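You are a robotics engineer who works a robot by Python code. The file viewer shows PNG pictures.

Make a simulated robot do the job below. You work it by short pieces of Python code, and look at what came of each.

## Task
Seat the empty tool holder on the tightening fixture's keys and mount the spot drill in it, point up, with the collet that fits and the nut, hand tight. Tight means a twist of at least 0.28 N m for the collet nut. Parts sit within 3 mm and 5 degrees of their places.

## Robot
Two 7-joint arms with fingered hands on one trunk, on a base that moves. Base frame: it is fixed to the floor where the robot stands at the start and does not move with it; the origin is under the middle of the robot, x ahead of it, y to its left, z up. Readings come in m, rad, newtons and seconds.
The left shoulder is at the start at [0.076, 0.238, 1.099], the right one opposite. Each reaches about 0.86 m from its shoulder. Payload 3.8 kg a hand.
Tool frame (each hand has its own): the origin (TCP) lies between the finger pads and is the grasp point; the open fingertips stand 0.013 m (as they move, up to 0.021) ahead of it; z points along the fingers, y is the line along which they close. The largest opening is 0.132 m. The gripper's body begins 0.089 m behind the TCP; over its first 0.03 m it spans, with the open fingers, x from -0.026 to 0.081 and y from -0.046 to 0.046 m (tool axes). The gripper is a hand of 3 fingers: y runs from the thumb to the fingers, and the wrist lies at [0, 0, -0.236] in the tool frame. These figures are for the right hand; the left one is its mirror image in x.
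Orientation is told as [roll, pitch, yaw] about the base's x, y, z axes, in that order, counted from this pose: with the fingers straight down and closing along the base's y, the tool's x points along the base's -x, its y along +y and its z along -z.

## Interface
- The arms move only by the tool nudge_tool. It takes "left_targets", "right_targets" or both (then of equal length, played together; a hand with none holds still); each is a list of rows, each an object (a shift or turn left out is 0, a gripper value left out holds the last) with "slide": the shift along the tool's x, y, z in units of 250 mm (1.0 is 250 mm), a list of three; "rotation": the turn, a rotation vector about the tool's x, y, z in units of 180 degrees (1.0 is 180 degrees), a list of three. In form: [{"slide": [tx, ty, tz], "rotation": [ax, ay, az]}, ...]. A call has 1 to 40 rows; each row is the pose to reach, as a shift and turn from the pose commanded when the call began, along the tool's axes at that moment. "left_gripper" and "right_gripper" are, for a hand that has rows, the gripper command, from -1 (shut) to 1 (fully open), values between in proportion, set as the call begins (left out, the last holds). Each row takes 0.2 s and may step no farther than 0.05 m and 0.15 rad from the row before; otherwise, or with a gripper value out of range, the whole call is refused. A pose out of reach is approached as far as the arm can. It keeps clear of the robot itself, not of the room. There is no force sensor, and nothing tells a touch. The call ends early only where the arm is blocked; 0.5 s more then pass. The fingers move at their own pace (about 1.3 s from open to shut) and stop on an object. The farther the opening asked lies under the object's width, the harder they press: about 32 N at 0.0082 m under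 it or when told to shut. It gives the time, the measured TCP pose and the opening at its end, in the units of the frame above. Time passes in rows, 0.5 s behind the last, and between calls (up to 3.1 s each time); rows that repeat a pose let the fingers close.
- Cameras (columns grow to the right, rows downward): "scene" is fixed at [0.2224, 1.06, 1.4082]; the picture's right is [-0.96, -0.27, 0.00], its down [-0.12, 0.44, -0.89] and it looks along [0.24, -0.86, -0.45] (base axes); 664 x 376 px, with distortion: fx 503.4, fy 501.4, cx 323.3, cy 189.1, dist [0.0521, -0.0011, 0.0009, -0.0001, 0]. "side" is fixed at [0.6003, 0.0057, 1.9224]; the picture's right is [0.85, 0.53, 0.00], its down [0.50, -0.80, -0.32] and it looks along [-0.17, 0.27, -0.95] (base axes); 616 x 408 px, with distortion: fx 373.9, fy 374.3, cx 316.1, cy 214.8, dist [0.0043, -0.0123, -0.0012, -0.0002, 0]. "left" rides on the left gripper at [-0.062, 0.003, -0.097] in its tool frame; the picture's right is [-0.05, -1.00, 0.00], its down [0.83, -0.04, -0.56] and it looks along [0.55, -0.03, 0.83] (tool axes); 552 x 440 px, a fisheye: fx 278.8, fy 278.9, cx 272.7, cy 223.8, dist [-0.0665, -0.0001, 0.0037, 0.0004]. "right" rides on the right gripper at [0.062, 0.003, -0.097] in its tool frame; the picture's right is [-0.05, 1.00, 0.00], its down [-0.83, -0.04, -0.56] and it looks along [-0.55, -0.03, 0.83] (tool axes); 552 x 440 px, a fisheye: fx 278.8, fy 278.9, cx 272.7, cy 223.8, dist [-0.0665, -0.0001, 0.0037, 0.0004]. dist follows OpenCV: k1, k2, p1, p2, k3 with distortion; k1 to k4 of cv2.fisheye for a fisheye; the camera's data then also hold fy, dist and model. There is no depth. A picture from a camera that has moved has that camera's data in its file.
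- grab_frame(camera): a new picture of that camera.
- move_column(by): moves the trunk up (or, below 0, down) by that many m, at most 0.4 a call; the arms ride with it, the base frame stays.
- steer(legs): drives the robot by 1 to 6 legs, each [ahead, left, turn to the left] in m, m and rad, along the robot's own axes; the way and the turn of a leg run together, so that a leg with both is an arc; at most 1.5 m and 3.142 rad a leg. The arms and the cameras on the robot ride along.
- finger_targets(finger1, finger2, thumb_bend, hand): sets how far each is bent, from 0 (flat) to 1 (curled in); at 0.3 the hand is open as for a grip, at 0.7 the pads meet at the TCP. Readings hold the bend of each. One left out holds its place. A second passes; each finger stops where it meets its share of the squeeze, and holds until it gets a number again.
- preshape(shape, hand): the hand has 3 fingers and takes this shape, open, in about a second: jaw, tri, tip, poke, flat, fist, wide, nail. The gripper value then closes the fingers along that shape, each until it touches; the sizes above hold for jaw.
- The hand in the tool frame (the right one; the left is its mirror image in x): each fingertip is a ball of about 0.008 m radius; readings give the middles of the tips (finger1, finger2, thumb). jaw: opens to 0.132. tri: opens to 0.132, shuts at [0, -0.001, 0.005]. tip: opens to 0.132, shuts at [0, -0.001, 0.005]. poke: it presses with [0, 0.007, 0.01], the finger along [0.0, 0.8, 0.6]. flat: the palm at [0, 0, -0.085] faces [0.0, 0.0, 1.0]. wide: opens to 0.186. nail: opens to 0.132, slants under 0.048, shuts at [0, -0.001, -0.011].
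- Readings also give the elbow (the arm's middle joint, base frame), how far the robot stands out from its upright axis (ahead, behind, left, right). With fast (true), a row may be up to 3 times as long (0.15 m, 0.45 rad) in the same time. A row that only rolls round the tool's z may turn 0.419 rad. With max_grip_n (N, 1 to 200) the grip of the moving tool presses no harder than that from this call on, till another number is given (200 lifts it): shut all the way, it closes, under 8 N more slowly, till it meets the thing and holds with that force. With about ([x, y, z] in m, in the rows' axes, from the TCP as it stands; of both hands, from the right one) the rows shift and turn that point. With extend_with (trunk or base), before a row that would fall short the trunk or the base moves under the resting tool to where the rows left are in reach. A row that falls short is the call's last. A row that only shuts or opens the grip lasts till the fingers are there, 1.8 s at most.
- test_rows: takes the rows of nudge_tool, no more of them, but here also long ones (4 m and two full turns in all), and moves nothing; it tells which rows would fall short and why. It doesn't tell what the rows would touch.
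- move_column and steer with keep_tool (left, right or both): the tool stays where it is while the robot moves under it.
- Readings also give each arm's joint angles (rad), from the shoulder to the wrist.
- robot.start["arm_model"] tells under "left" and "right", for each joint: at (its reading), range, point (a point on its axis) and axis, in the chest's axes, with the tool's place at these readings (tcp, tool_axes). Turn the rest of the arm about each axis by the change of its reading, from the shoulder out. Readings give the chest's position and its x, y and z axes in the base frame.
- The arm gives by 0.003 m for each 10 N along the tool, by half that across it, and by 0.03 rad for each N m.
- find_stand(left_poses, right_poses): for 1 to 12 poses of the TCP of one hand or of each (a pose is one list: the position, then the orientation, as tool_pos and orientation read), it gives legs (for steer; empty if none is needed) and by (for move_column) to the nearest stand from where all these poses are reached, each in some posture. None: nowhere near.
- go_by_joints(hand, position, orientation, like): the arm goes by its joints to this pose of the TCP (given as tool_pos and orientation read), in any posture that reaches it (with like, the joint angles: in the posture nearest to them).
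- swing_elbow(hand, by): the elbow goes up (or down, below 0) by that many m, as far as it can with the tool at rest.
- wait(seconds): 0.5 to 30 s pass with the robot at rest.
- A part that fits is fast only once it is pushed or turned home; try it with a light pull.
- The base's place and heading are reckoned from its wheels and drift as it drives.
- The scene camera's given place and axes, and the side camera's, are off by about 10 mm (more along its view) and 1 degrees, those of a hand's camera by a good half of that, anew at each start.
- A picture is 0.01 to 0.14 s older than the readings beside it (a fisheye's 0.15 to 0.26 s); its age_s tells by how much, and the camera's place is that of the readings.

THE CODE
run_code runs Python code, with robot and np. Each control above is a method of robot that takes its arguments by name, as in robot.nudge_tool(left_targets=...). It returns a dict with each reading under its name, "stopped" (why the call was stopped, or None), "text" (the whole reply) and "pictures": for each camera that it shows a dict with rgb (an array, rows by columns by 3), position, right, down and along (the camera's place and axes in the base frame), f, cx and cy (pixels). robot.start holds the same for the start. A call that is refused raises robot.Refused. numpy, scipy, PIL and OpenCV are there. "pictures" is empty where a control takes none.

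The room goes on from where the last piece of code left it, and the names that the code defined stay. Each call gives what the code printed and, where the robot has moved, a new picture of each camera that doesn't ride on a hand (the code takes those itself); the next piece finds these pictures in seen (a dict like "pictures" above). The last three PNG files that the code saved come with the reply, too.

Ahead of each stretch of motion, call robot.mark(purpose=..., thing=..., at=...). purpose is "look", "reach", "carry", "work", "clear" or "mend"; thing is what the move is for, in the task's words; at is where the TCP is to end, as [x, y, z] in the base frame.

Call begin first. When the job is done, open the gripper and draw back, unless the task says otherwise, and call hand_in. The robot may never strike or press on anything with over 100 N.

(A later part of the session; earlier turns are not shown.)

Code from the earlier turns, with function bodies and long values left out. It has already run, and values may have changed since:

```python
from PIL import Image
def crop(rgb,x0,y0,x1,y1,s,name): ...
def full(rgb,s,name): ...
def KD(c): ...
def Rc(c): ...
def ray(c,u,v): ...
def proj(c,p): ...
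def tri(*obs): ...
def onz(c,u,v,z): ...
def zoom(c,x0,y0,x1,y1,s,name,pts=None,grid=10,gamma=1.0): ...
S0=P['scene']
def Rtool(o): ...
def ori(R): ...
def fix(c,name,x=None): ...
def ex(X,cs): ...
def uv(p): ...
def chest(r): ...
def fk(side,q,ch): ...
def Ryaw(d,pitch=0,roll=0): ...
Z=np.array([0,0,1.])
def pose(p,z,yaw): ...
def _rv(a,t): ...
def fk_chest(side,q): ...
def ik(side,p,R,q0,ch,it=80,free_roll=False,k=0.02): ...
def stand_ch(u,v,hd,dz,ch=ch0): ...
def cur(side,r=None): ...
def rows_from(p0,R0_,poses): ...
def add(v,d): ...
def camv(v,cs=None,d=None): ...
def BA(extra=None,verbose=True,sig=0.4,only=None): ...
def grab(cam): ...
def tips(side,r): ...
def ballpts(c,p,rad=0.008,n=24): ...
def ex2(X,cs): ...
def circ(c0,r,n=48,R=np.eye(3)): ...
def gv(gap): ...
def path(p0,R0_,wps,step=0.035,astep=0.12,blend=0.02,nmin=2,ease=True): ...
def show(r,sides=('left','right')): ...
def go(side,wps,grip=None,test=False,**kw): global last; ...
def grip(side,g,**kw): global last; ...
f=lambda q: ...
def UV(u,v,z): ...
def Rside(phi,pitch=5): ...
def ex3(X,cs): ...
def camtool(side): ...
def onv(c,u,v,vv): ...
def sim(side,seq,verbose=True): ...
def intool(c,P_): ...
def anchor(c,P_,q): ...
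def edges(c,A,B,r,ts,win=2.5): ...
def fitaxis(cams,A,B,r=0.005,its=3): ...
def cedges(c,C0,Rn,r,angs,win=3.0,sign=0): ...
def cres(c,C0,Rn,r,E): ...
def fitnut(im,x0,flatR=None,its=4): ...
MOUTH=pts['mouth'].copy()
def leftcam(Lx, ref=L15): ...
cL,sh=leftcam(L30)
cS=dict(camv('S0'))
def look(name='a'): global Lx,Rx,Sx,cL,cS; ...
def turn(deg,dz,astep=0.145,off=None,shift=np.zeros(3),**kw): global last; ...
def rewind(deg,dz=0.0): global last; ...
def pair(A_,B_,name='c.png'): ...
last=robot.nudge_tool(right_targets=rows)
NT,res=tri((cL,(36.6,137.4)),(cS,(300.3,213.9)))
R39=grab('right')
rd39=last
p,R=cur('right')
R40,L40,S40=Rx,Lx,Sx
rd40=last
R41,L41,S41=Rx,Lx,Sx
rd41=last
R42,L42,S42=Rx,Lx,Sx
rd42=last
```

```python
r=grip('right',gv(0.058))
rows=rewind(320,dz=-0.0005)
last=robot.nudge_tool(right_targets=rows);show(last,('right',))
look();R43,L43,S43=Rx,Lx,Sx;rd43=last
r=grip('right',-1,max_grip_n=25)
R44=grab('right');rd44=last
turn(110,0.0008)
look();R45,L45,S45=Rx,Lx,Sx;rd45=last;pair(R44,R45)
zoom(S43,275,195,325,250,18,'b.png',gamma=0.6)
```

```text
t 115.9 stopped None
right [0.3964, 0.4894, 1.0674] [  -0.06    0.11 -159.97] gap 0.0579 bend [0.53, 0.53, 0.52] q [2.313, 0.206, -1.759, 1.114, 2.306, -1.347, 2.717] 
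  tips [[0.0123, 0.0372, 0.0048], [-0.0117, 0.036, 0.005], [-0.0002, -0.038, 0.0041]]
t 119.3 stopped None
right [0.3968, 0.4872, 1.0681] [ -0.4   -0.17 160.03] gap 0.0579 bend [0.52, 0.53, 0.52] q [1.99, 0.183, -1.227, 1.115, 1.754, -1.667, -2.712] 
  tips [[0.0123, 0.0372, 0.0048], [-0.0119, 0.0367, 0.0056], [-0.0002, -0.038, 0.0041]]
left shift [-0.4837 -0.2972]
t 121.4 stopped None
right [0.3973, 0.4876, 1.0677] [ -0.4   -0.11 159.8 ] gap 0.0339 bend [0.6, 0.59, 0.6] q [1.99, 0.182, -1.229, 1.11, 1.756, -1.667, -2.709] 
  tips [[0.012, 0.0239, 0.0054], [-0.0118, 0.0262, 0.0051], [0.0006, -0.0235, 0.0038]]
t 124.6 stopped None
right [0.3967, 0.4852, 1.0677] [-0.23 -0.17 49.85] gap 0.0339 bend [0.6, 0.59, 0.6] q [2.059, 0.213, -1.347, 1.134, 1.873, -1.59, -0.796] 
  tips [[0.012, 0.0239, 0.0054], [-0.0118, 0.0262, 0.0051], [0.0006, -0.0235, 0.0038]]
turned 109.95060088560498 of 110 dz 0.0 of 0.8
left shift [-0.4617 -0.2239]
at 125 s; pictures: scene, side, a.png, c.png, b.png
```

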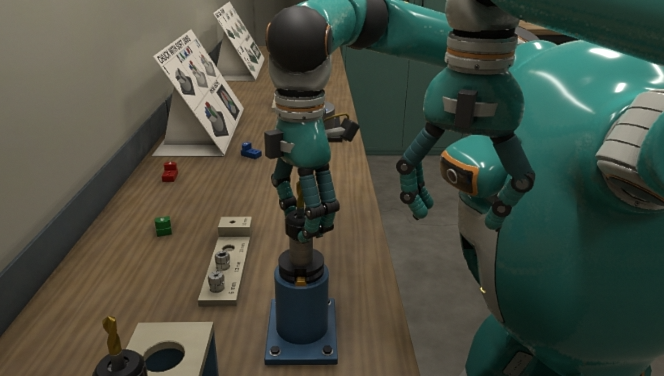

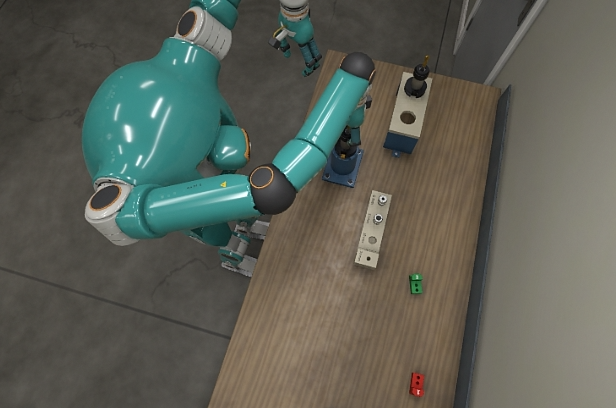

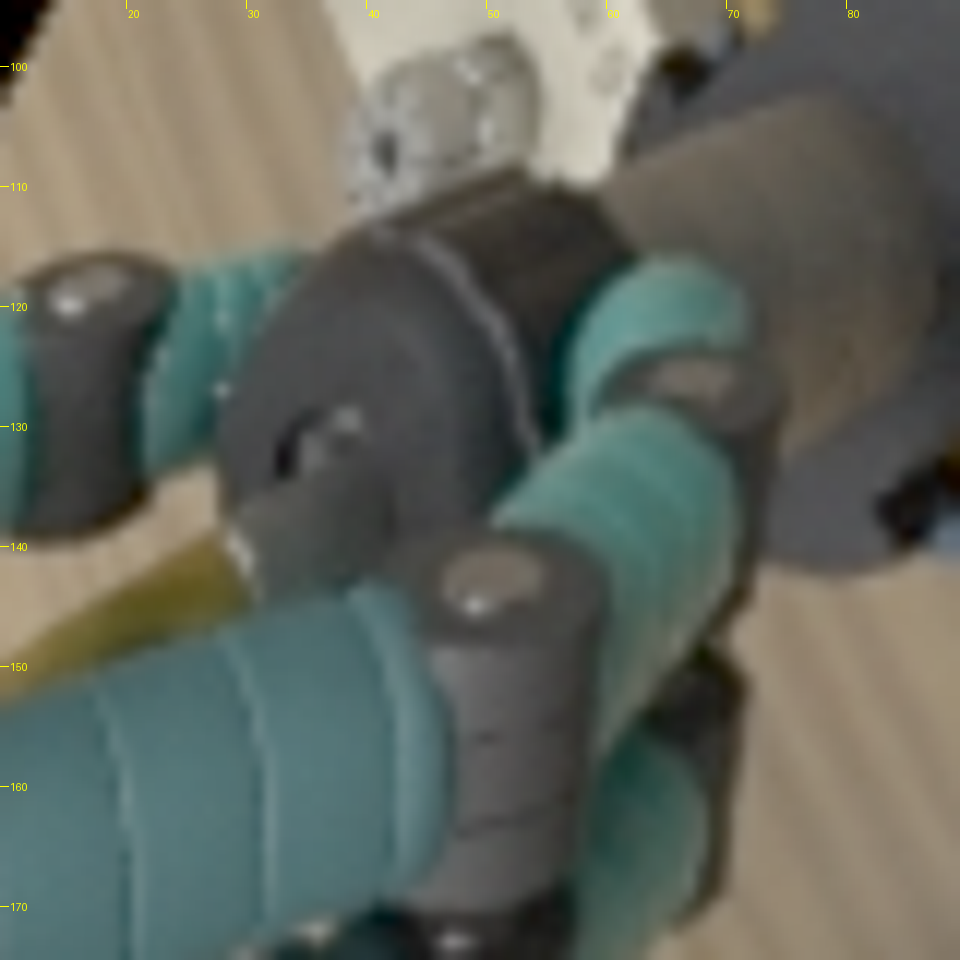

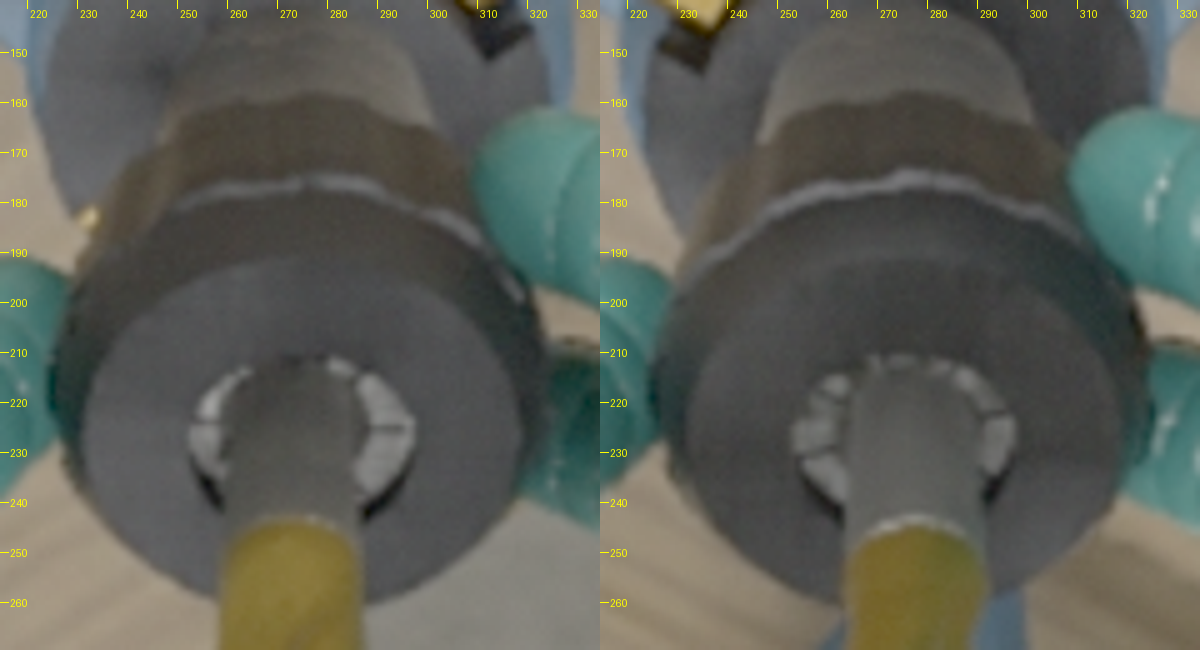

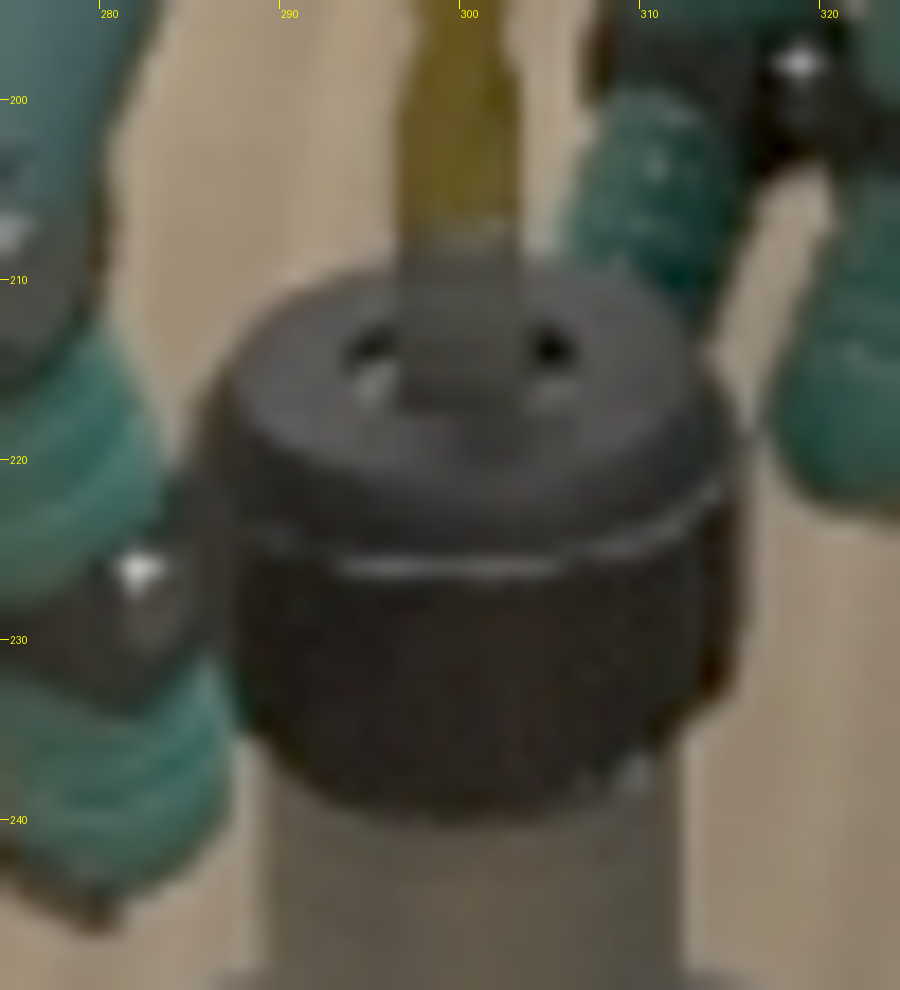

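```python
turn(70,0.0003,astep=0.12)
look();R46,L46,S46=Rx,Lx,Sx;rd46=last;pair(R45,R46)
```

```text
t 127.1 stopped None
right [0.3929, 0.4848, 1.0661] [ -0.17  -0.4  -19.48] gap 0.0338 bend [0.6, 0.59, 0.6] q [2.115, 0.213, -1.44, 1.126, 1.965, -1.536, 0.391] 
  tips [[0.012, 0.0239, 0.0054], [-0.0118, 0.0262, 0.0051], [0.0006, -0.0235, 0.0038]]
turned 69.32789321082961 of 70 dz 1.6000000000000458 of 0.3
left shift [-0.4263 -0.2197]
at 127 s; pictures: scene, side, a.png, b.png, c.png
```

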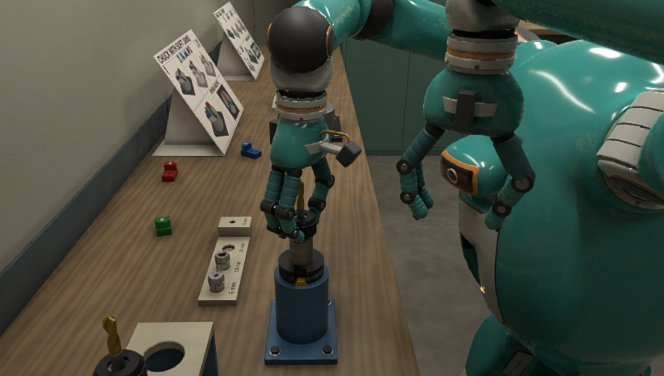

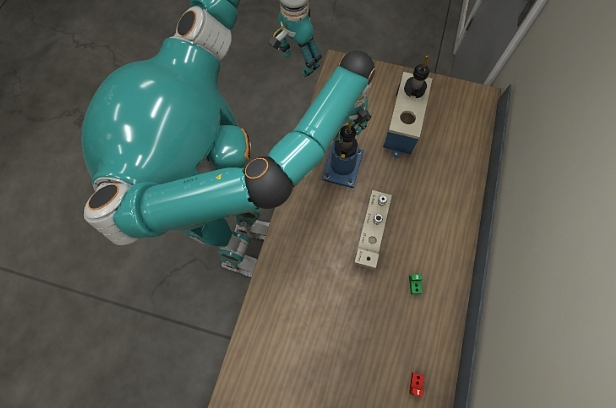

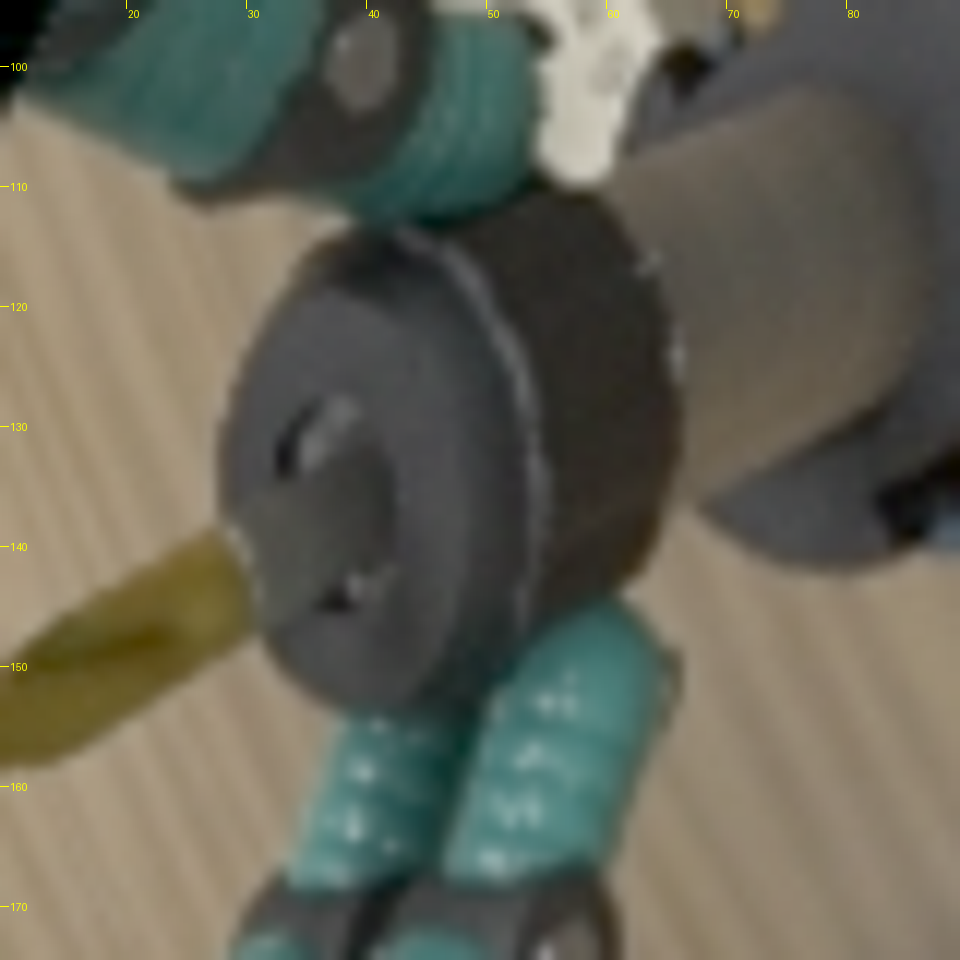

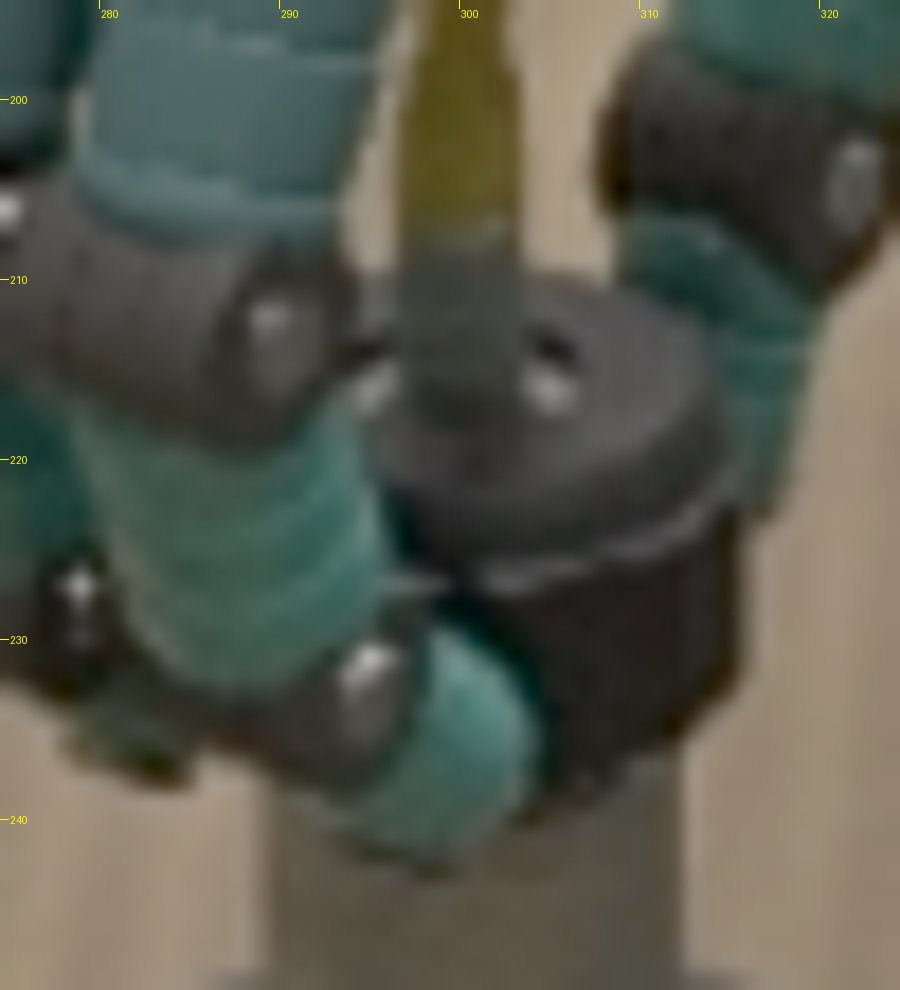

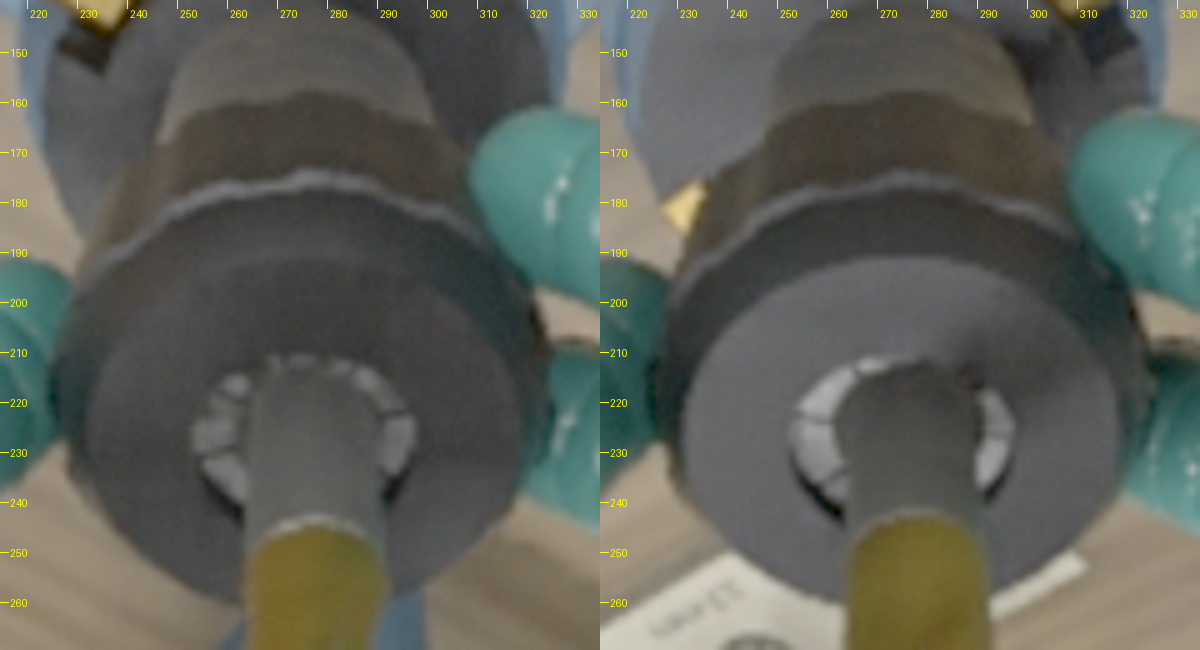

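```python
turn(30,0.0001,astep=0.08)
look();R47,L47,S47=Rx,Lx,Sx;rd47=last;pair(R46,R47)
def yaws(rd,Rimg):
    a=np.degrees(rd['right_orientation'][2]);b=np.degrees(ori(fk('right',rd['right_joint angles'],chest(rd))[1])[2])
    c0=camtool('right');Rn=np.array([[-0.0515,0.9987,0.0],[-0.831,-0.0425,-0.5546],[-0.554,-0.029,0.832]]).T
    c=np.degrees(ori(Rc(Rimg)@Rn.T)[2]);return np.round([a,b,c],2)
for nom,rd,im in [(160,rd39,R39),(40,rd40,R40),(-60,rd41,R41),(-160,rd42,R42),(160,rd43,R43),(160,rd44,R44),(50,rd45,R45),(-20,rd46,R46),(-50,rd47,R47)]: print(nom,yaws(rd,im)-nom)
```

```text
t 129.0 stopped None
right [0.3922, 0.4872, 1.0669] [ -0.34  -0.69 -49.16] gap 0.0334 bend [0.61, 0.59, 0.6] q [2.147, 0.206, -1.491, 1.108, 2.021, -1.513, 0.89] 
  tips [[0.0128, 0.0224, 0.0054], [-0.0118, 0.0262, 0.0051], [0.0006, -0.0235, 0.0038]]
turned 29.67921378777664 of 30 dz -0.7999999999999119 of 0.1
left shift [-0.4893 -0.4453]
160 [0.26 0.16 0.19]
40 [-0.06  0.09  0.04]
-60 [ 0.01 -0.14 -0.06]
-160 [0.03 0.15 0.16]
160 [0.03 0.16 0.03]
160 [-0.2  -0.25 -0.31]
50 [-0.15 -0.24 -0.2 ]
-20 [0.52 0.58 0.67]
-50 [0.84 0.76 0.81]
at 129 s; pictures: scene, side, a.png, b.png, c.png
```

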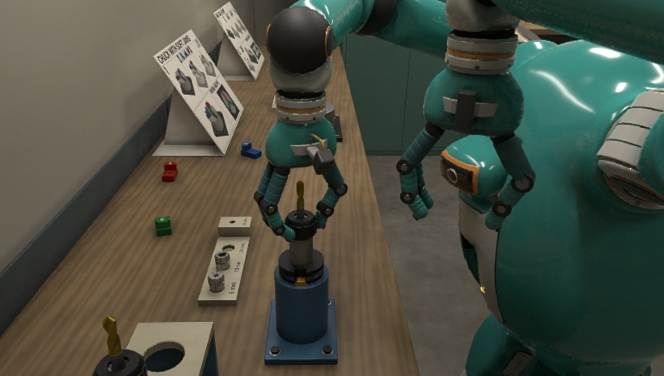

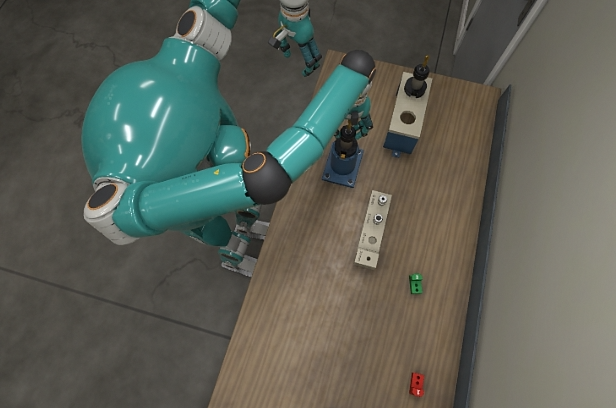

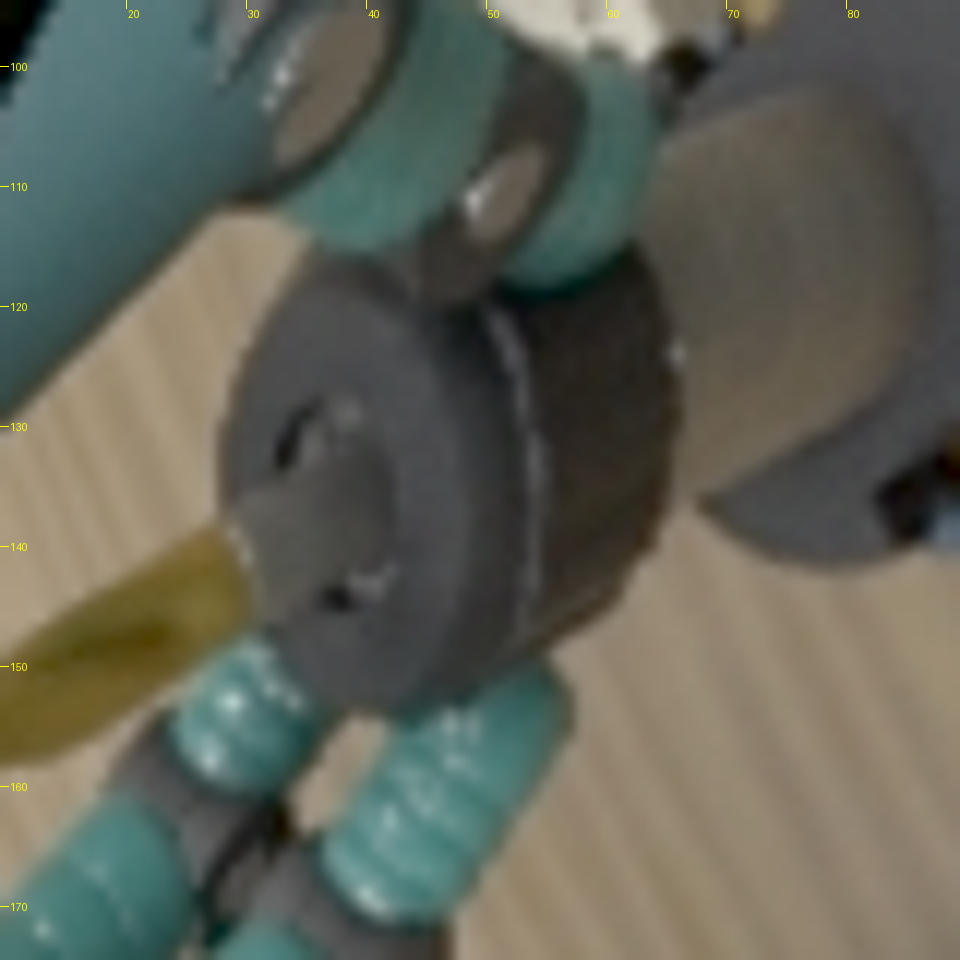

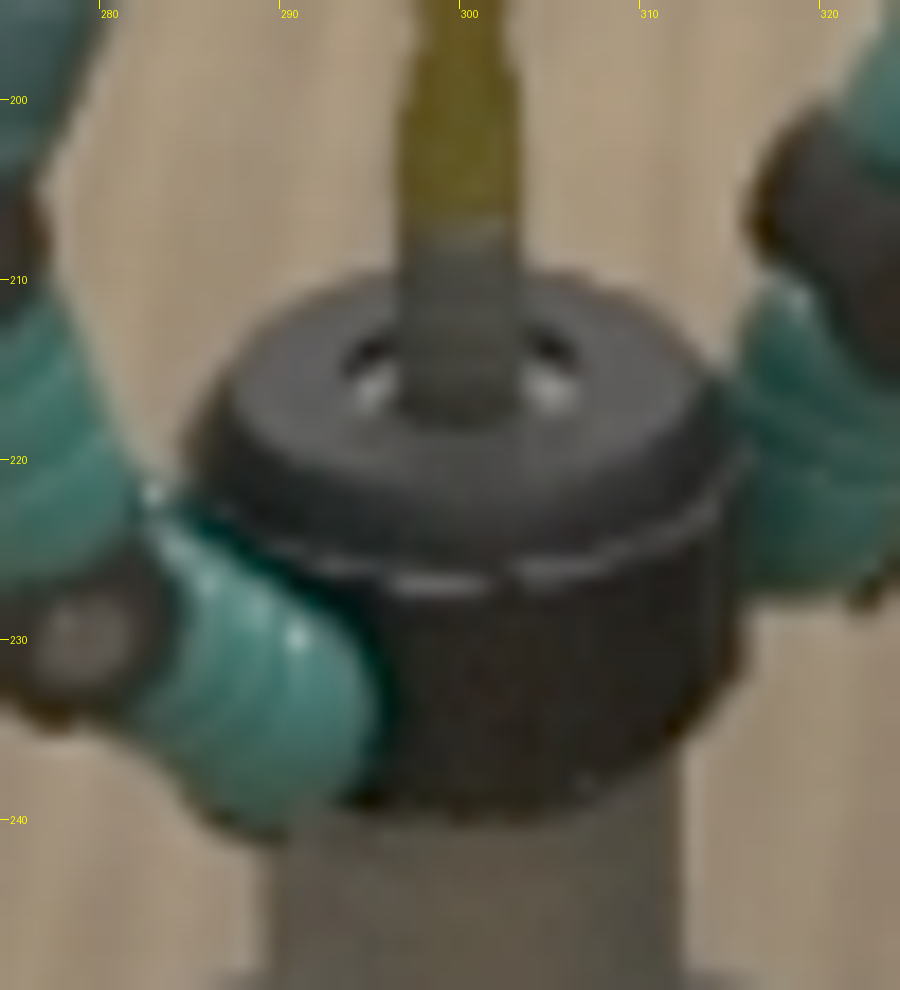

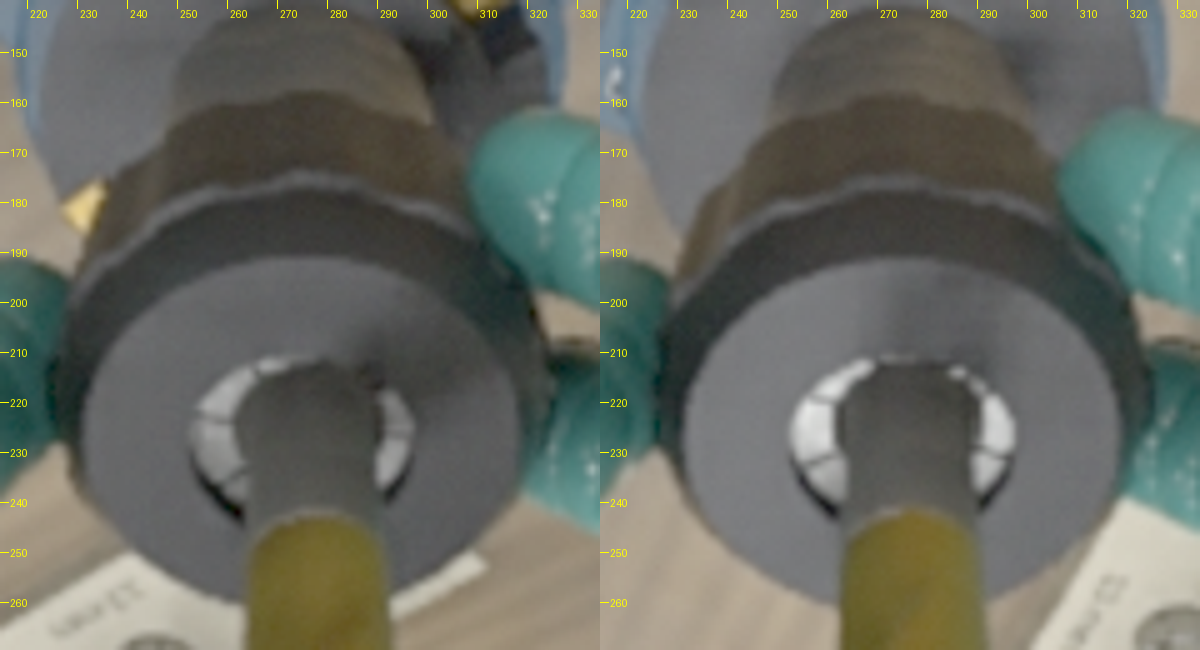

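```python
turn(12,0.0,astep=0.04,right_gripper=-1,max_grip_n=32)
look();R48,L48,S48=Rx,Lx,Sx;rd48=last;pair(R47,R48)
print(yaws(rd48,R48)+62)
ims=[zoom(s_,280,205,320,245,10,'b.png',gamma=0.45,grid=0) for s_ in (S46,S47,S48)]+[zoom(s_,35,108,75,158,8,'b.png',gamma=0.45,grid=0) for s_ in (L46,L47,L48)]
im=Image.new('RGB',(1200,800))
for i,a in enumerate(ims): im.paste(a,(400*(i%3),400*(i//3)))
im.save('b.png')
```

```text
t 130.4 stopped None
right [0.3929, 0.4869, 1.0671] [ -0.4   -0.34 -60.85] gap 0.0329 bend [0.61, 0.6, 0.6] q [2.178, 0.213, -1.529, 1.114, 2.066, -1.487, 1.082] 
  tips [[0.0128, 0.0224, 0.0054], [-0.0125, 0.0254, 0.0047], [0.0006, -0.0235, 0.0038]]
turned 11.688339020668787 of 12 dz -0.19999999999997797 of 0.0
left shift [-0.4605 -0.4604]
[1.15 1.22 1.23]
at 130 s; pictures: scene, side, a.png, c.png, b.png
```

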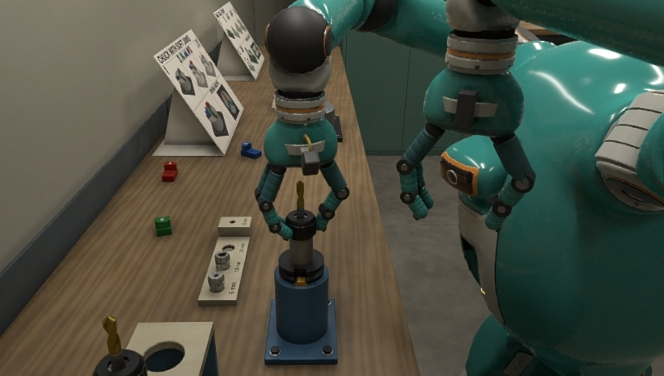

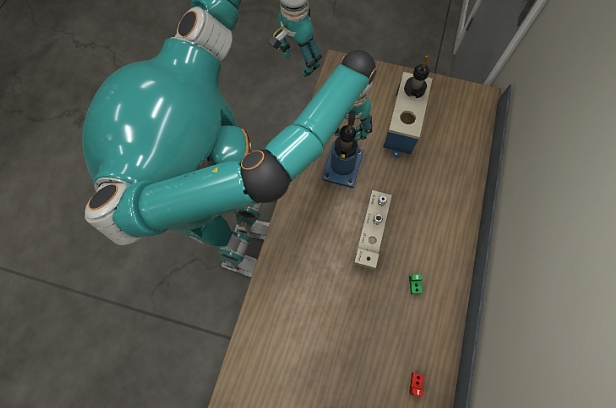

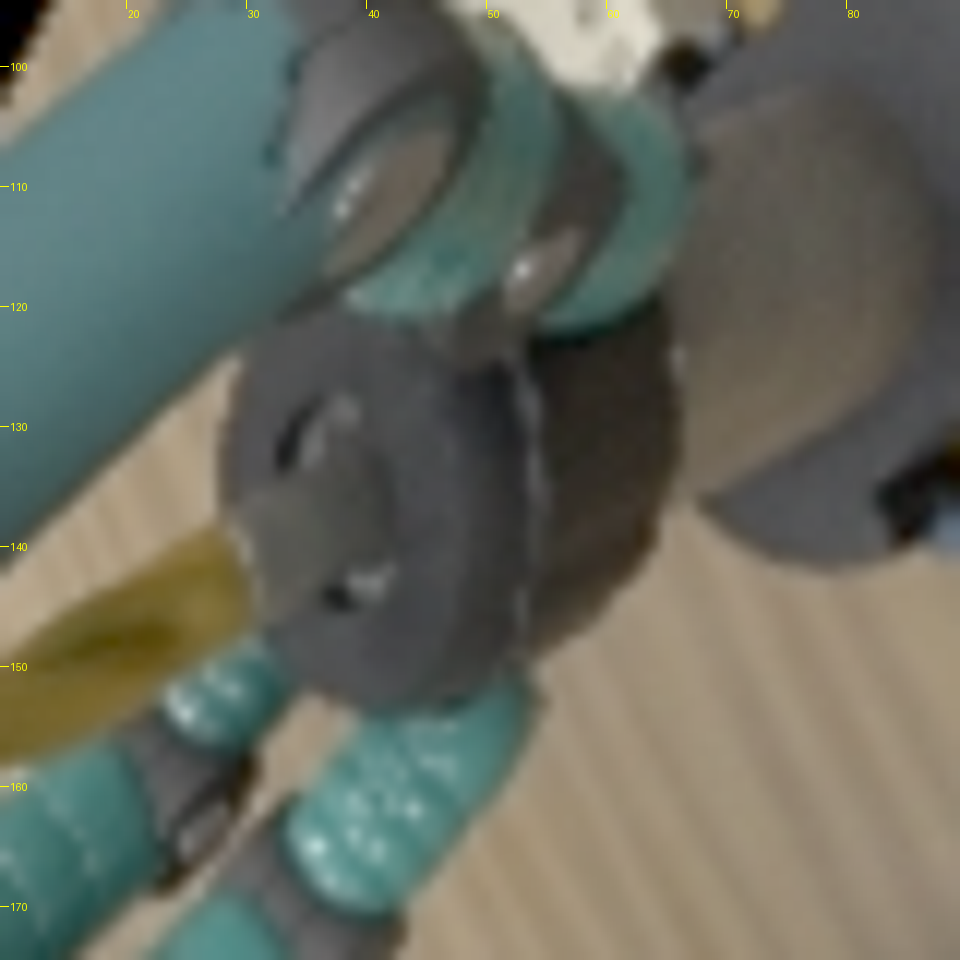

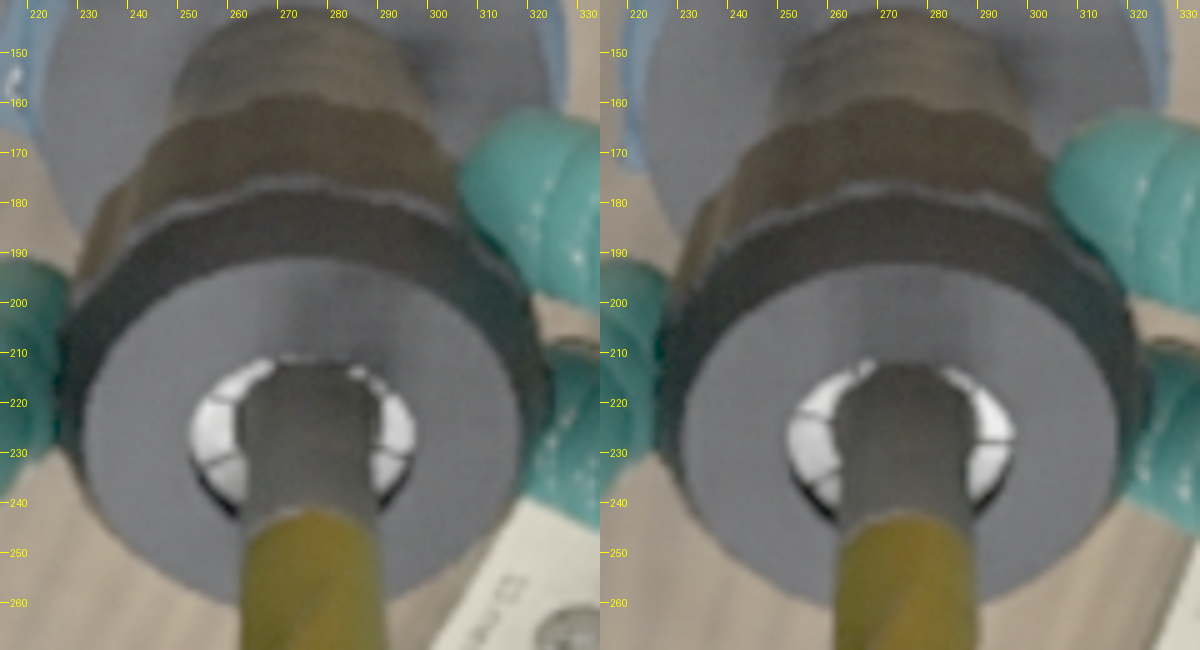

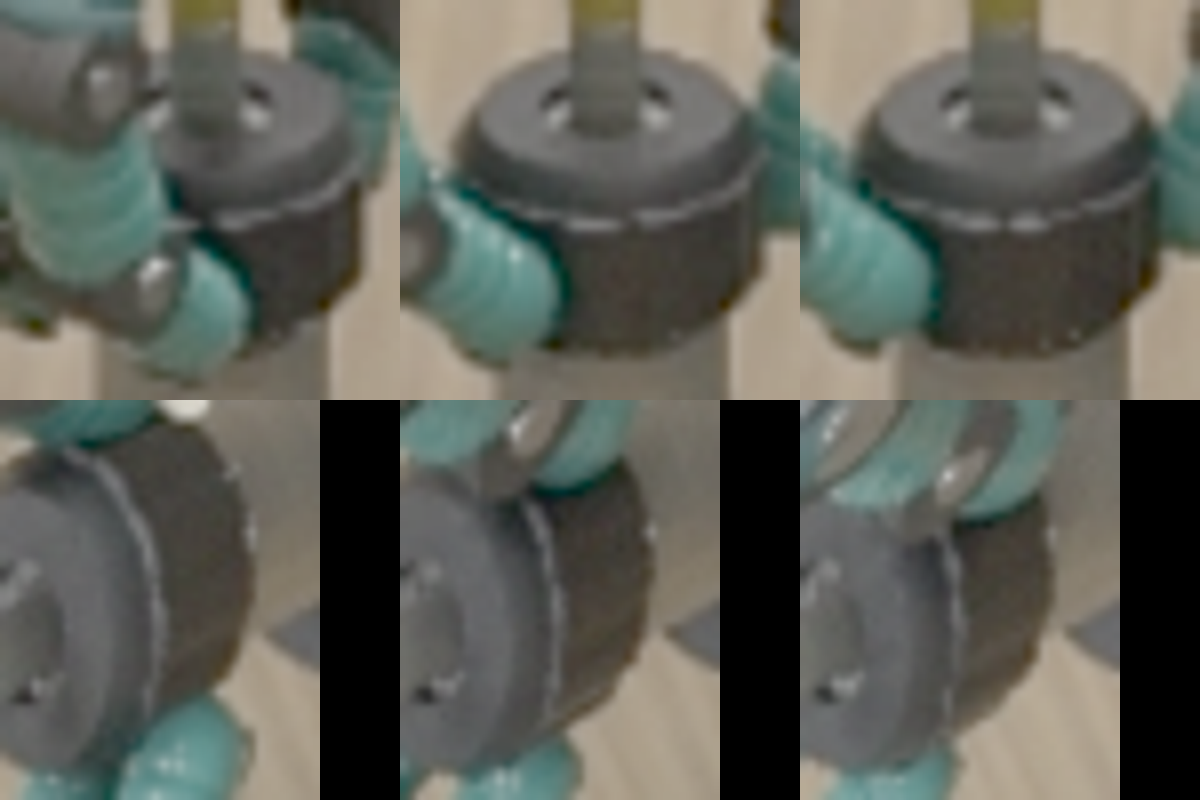

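```python
END=UV(0.47,0.13,1.18)
robot.mark(purpose="clear",thing="collet nut",at=[float(x) for x in END])
r=grip('right',gv(0.075))
R49=grab('right');rd49=last;print('lag after letting go',yaws(rd49,R49)+62)
p,R=cur('right')
wps=[(p+0.10*Z,R),(END,R)]
t=go('right',wps,test=True)
if 'fall short' not in t['text']:
    r=go('right',wps,step=0.03,blend=0.015,grip=1.0)
Lf=grab('left');Sf=grab('scene');Df=grab('side');Rf=grab('right')
zoom(Sf,260,170,345,300,9,'a.png',gamma=0.6);zoom(Lf,0,70,125,180,9,'b.png',gamma=0.6);zoom(R49,205,85,345,330,5,'c.png',gamma=0.55)
```

```text
t 132.5 stopped None
right [0.3933, 0.4871, 1.0671] [ -0.34  -0.34 -61.71] gap 0.0744 bend [0.47, 0.48, 0.48] q [2.178, 0.215, -1.531, 1.112, 2.066, -1.487, 1.094] 
  tips [[0.0123, 0.0456, 0.0051], [-0.0115, 0.045, 0.0052], [0.0002, -0.0457, 0.0038]]
lag after letting go [0.29 0.29 0.35]
11 every row is in reach
right fingertips at the last pose, as now bent (base frame): [[0.447, 0.29, 1.175], [0.459, 0.268, 1.175], [0.373, 0.236, 1.177]]
t 135.6 stopped None
right [0.4132, 0.2573, 1.1805] [ -0.34  -0.34 -61.71] gap 0.1311 bend [0.3, 0.3, 0.3] q [2.22, 0.962, -1.41, 1.791, 2.173, -1.639, 1.112] 
  tips [[0.0124, 0.0739, 0.0055], [-0.0113, 0.0742, 0.0051], [-0.0007, -0.0744, 0.0035]]
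at 136 s; pictures: scene, side, a.png, b.png, c.png
```

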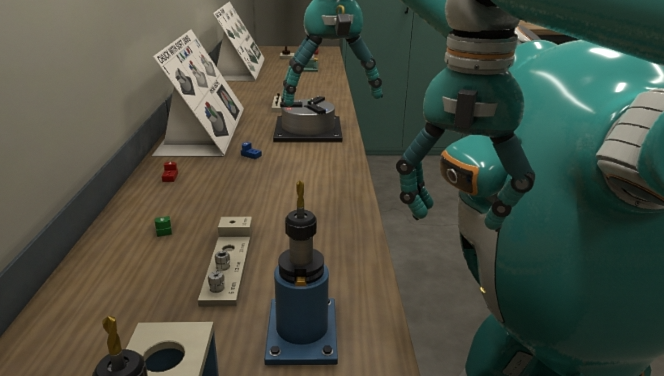

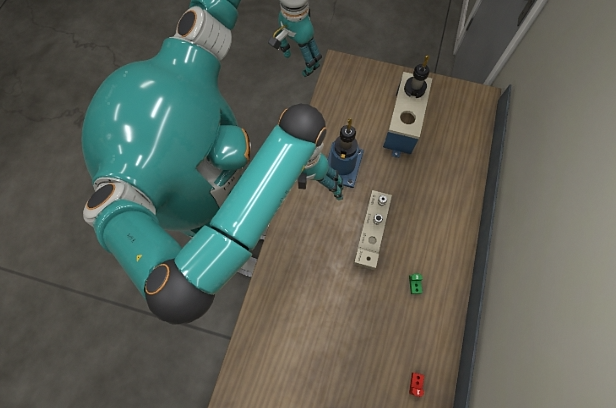

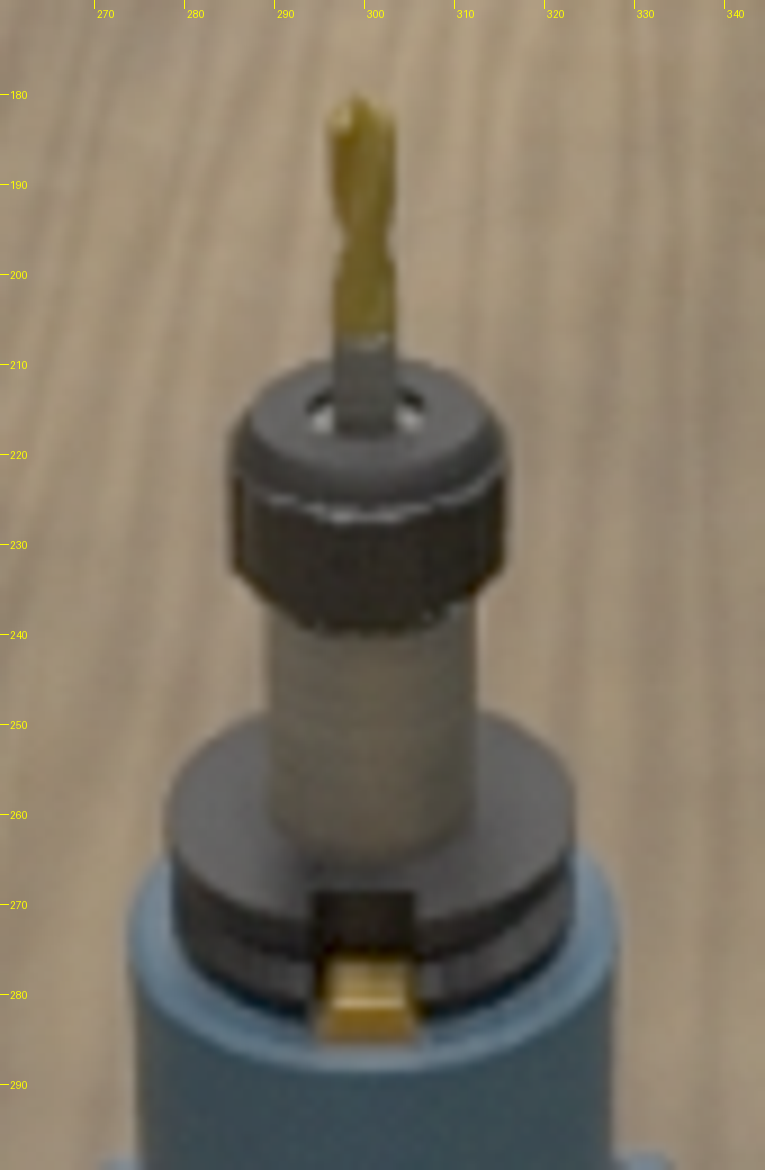

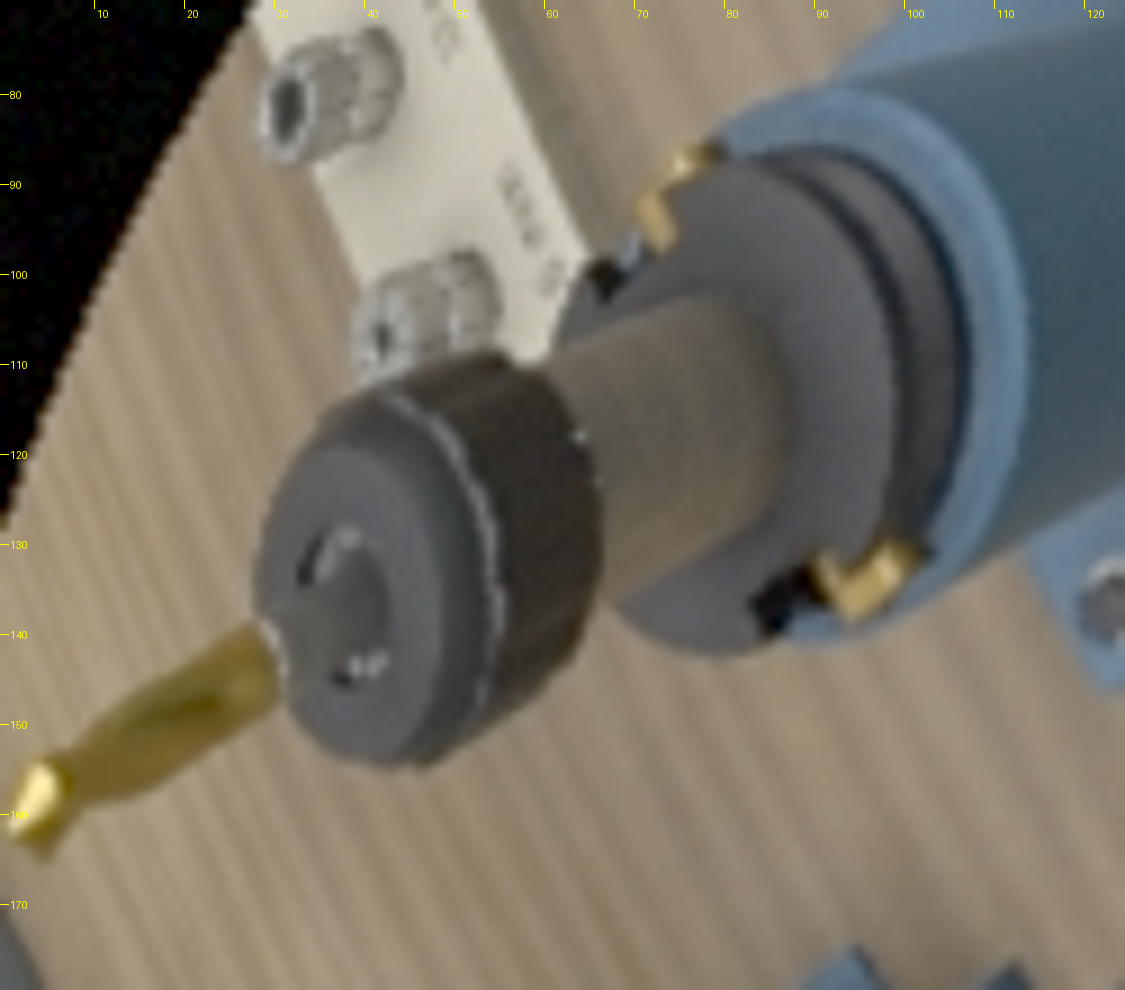

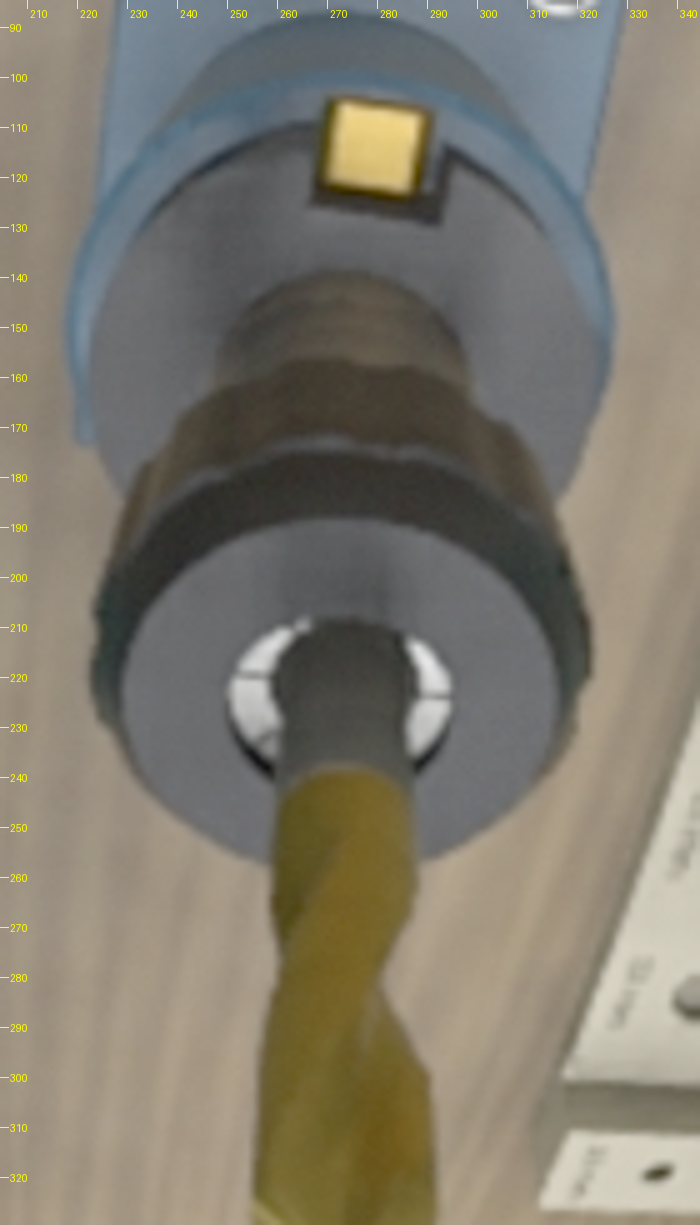

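```python
cL,sh=leftcam(Lf);cS=camv('S0')
NT,res=tri((cL,(37.9,136.6)),(cS,(300.3,215.3)));print('nut top vs mouth (sample 16.5)',uv(NT-MOUTH)*1000,res)
TP,res=tri((cL,(1.0,162.3)),(cS,(299.2,180.2)));print('drill point vs mouth (sample 67.4)',uv(TP-MOUTH)*1000,res)
a=zoom(S0,80,20,360,376,3,'a.png',grid=0);b=zoom(Sf,80,20,360,376,3,'a.png',grid=0)
im=Image.new('RGB',(a.width*2,a.height));im.paste(a,(0,0));im.paste(b,(a.width,0));im.save('a.png')
```

```text
nut top vs mouth (sample 16.5) [ 0.1414 -0.7095 15.2829] [array([ 0.2, -0. ]), array([-0.1, -0.1])]
drill point vs mouth (sample 67.4) [ 0.9693  0.5793 67.0028] [array([ 0.2, -0.1]), array([-0.1, -0.1])]
at 136 s; pictures: a.png
```

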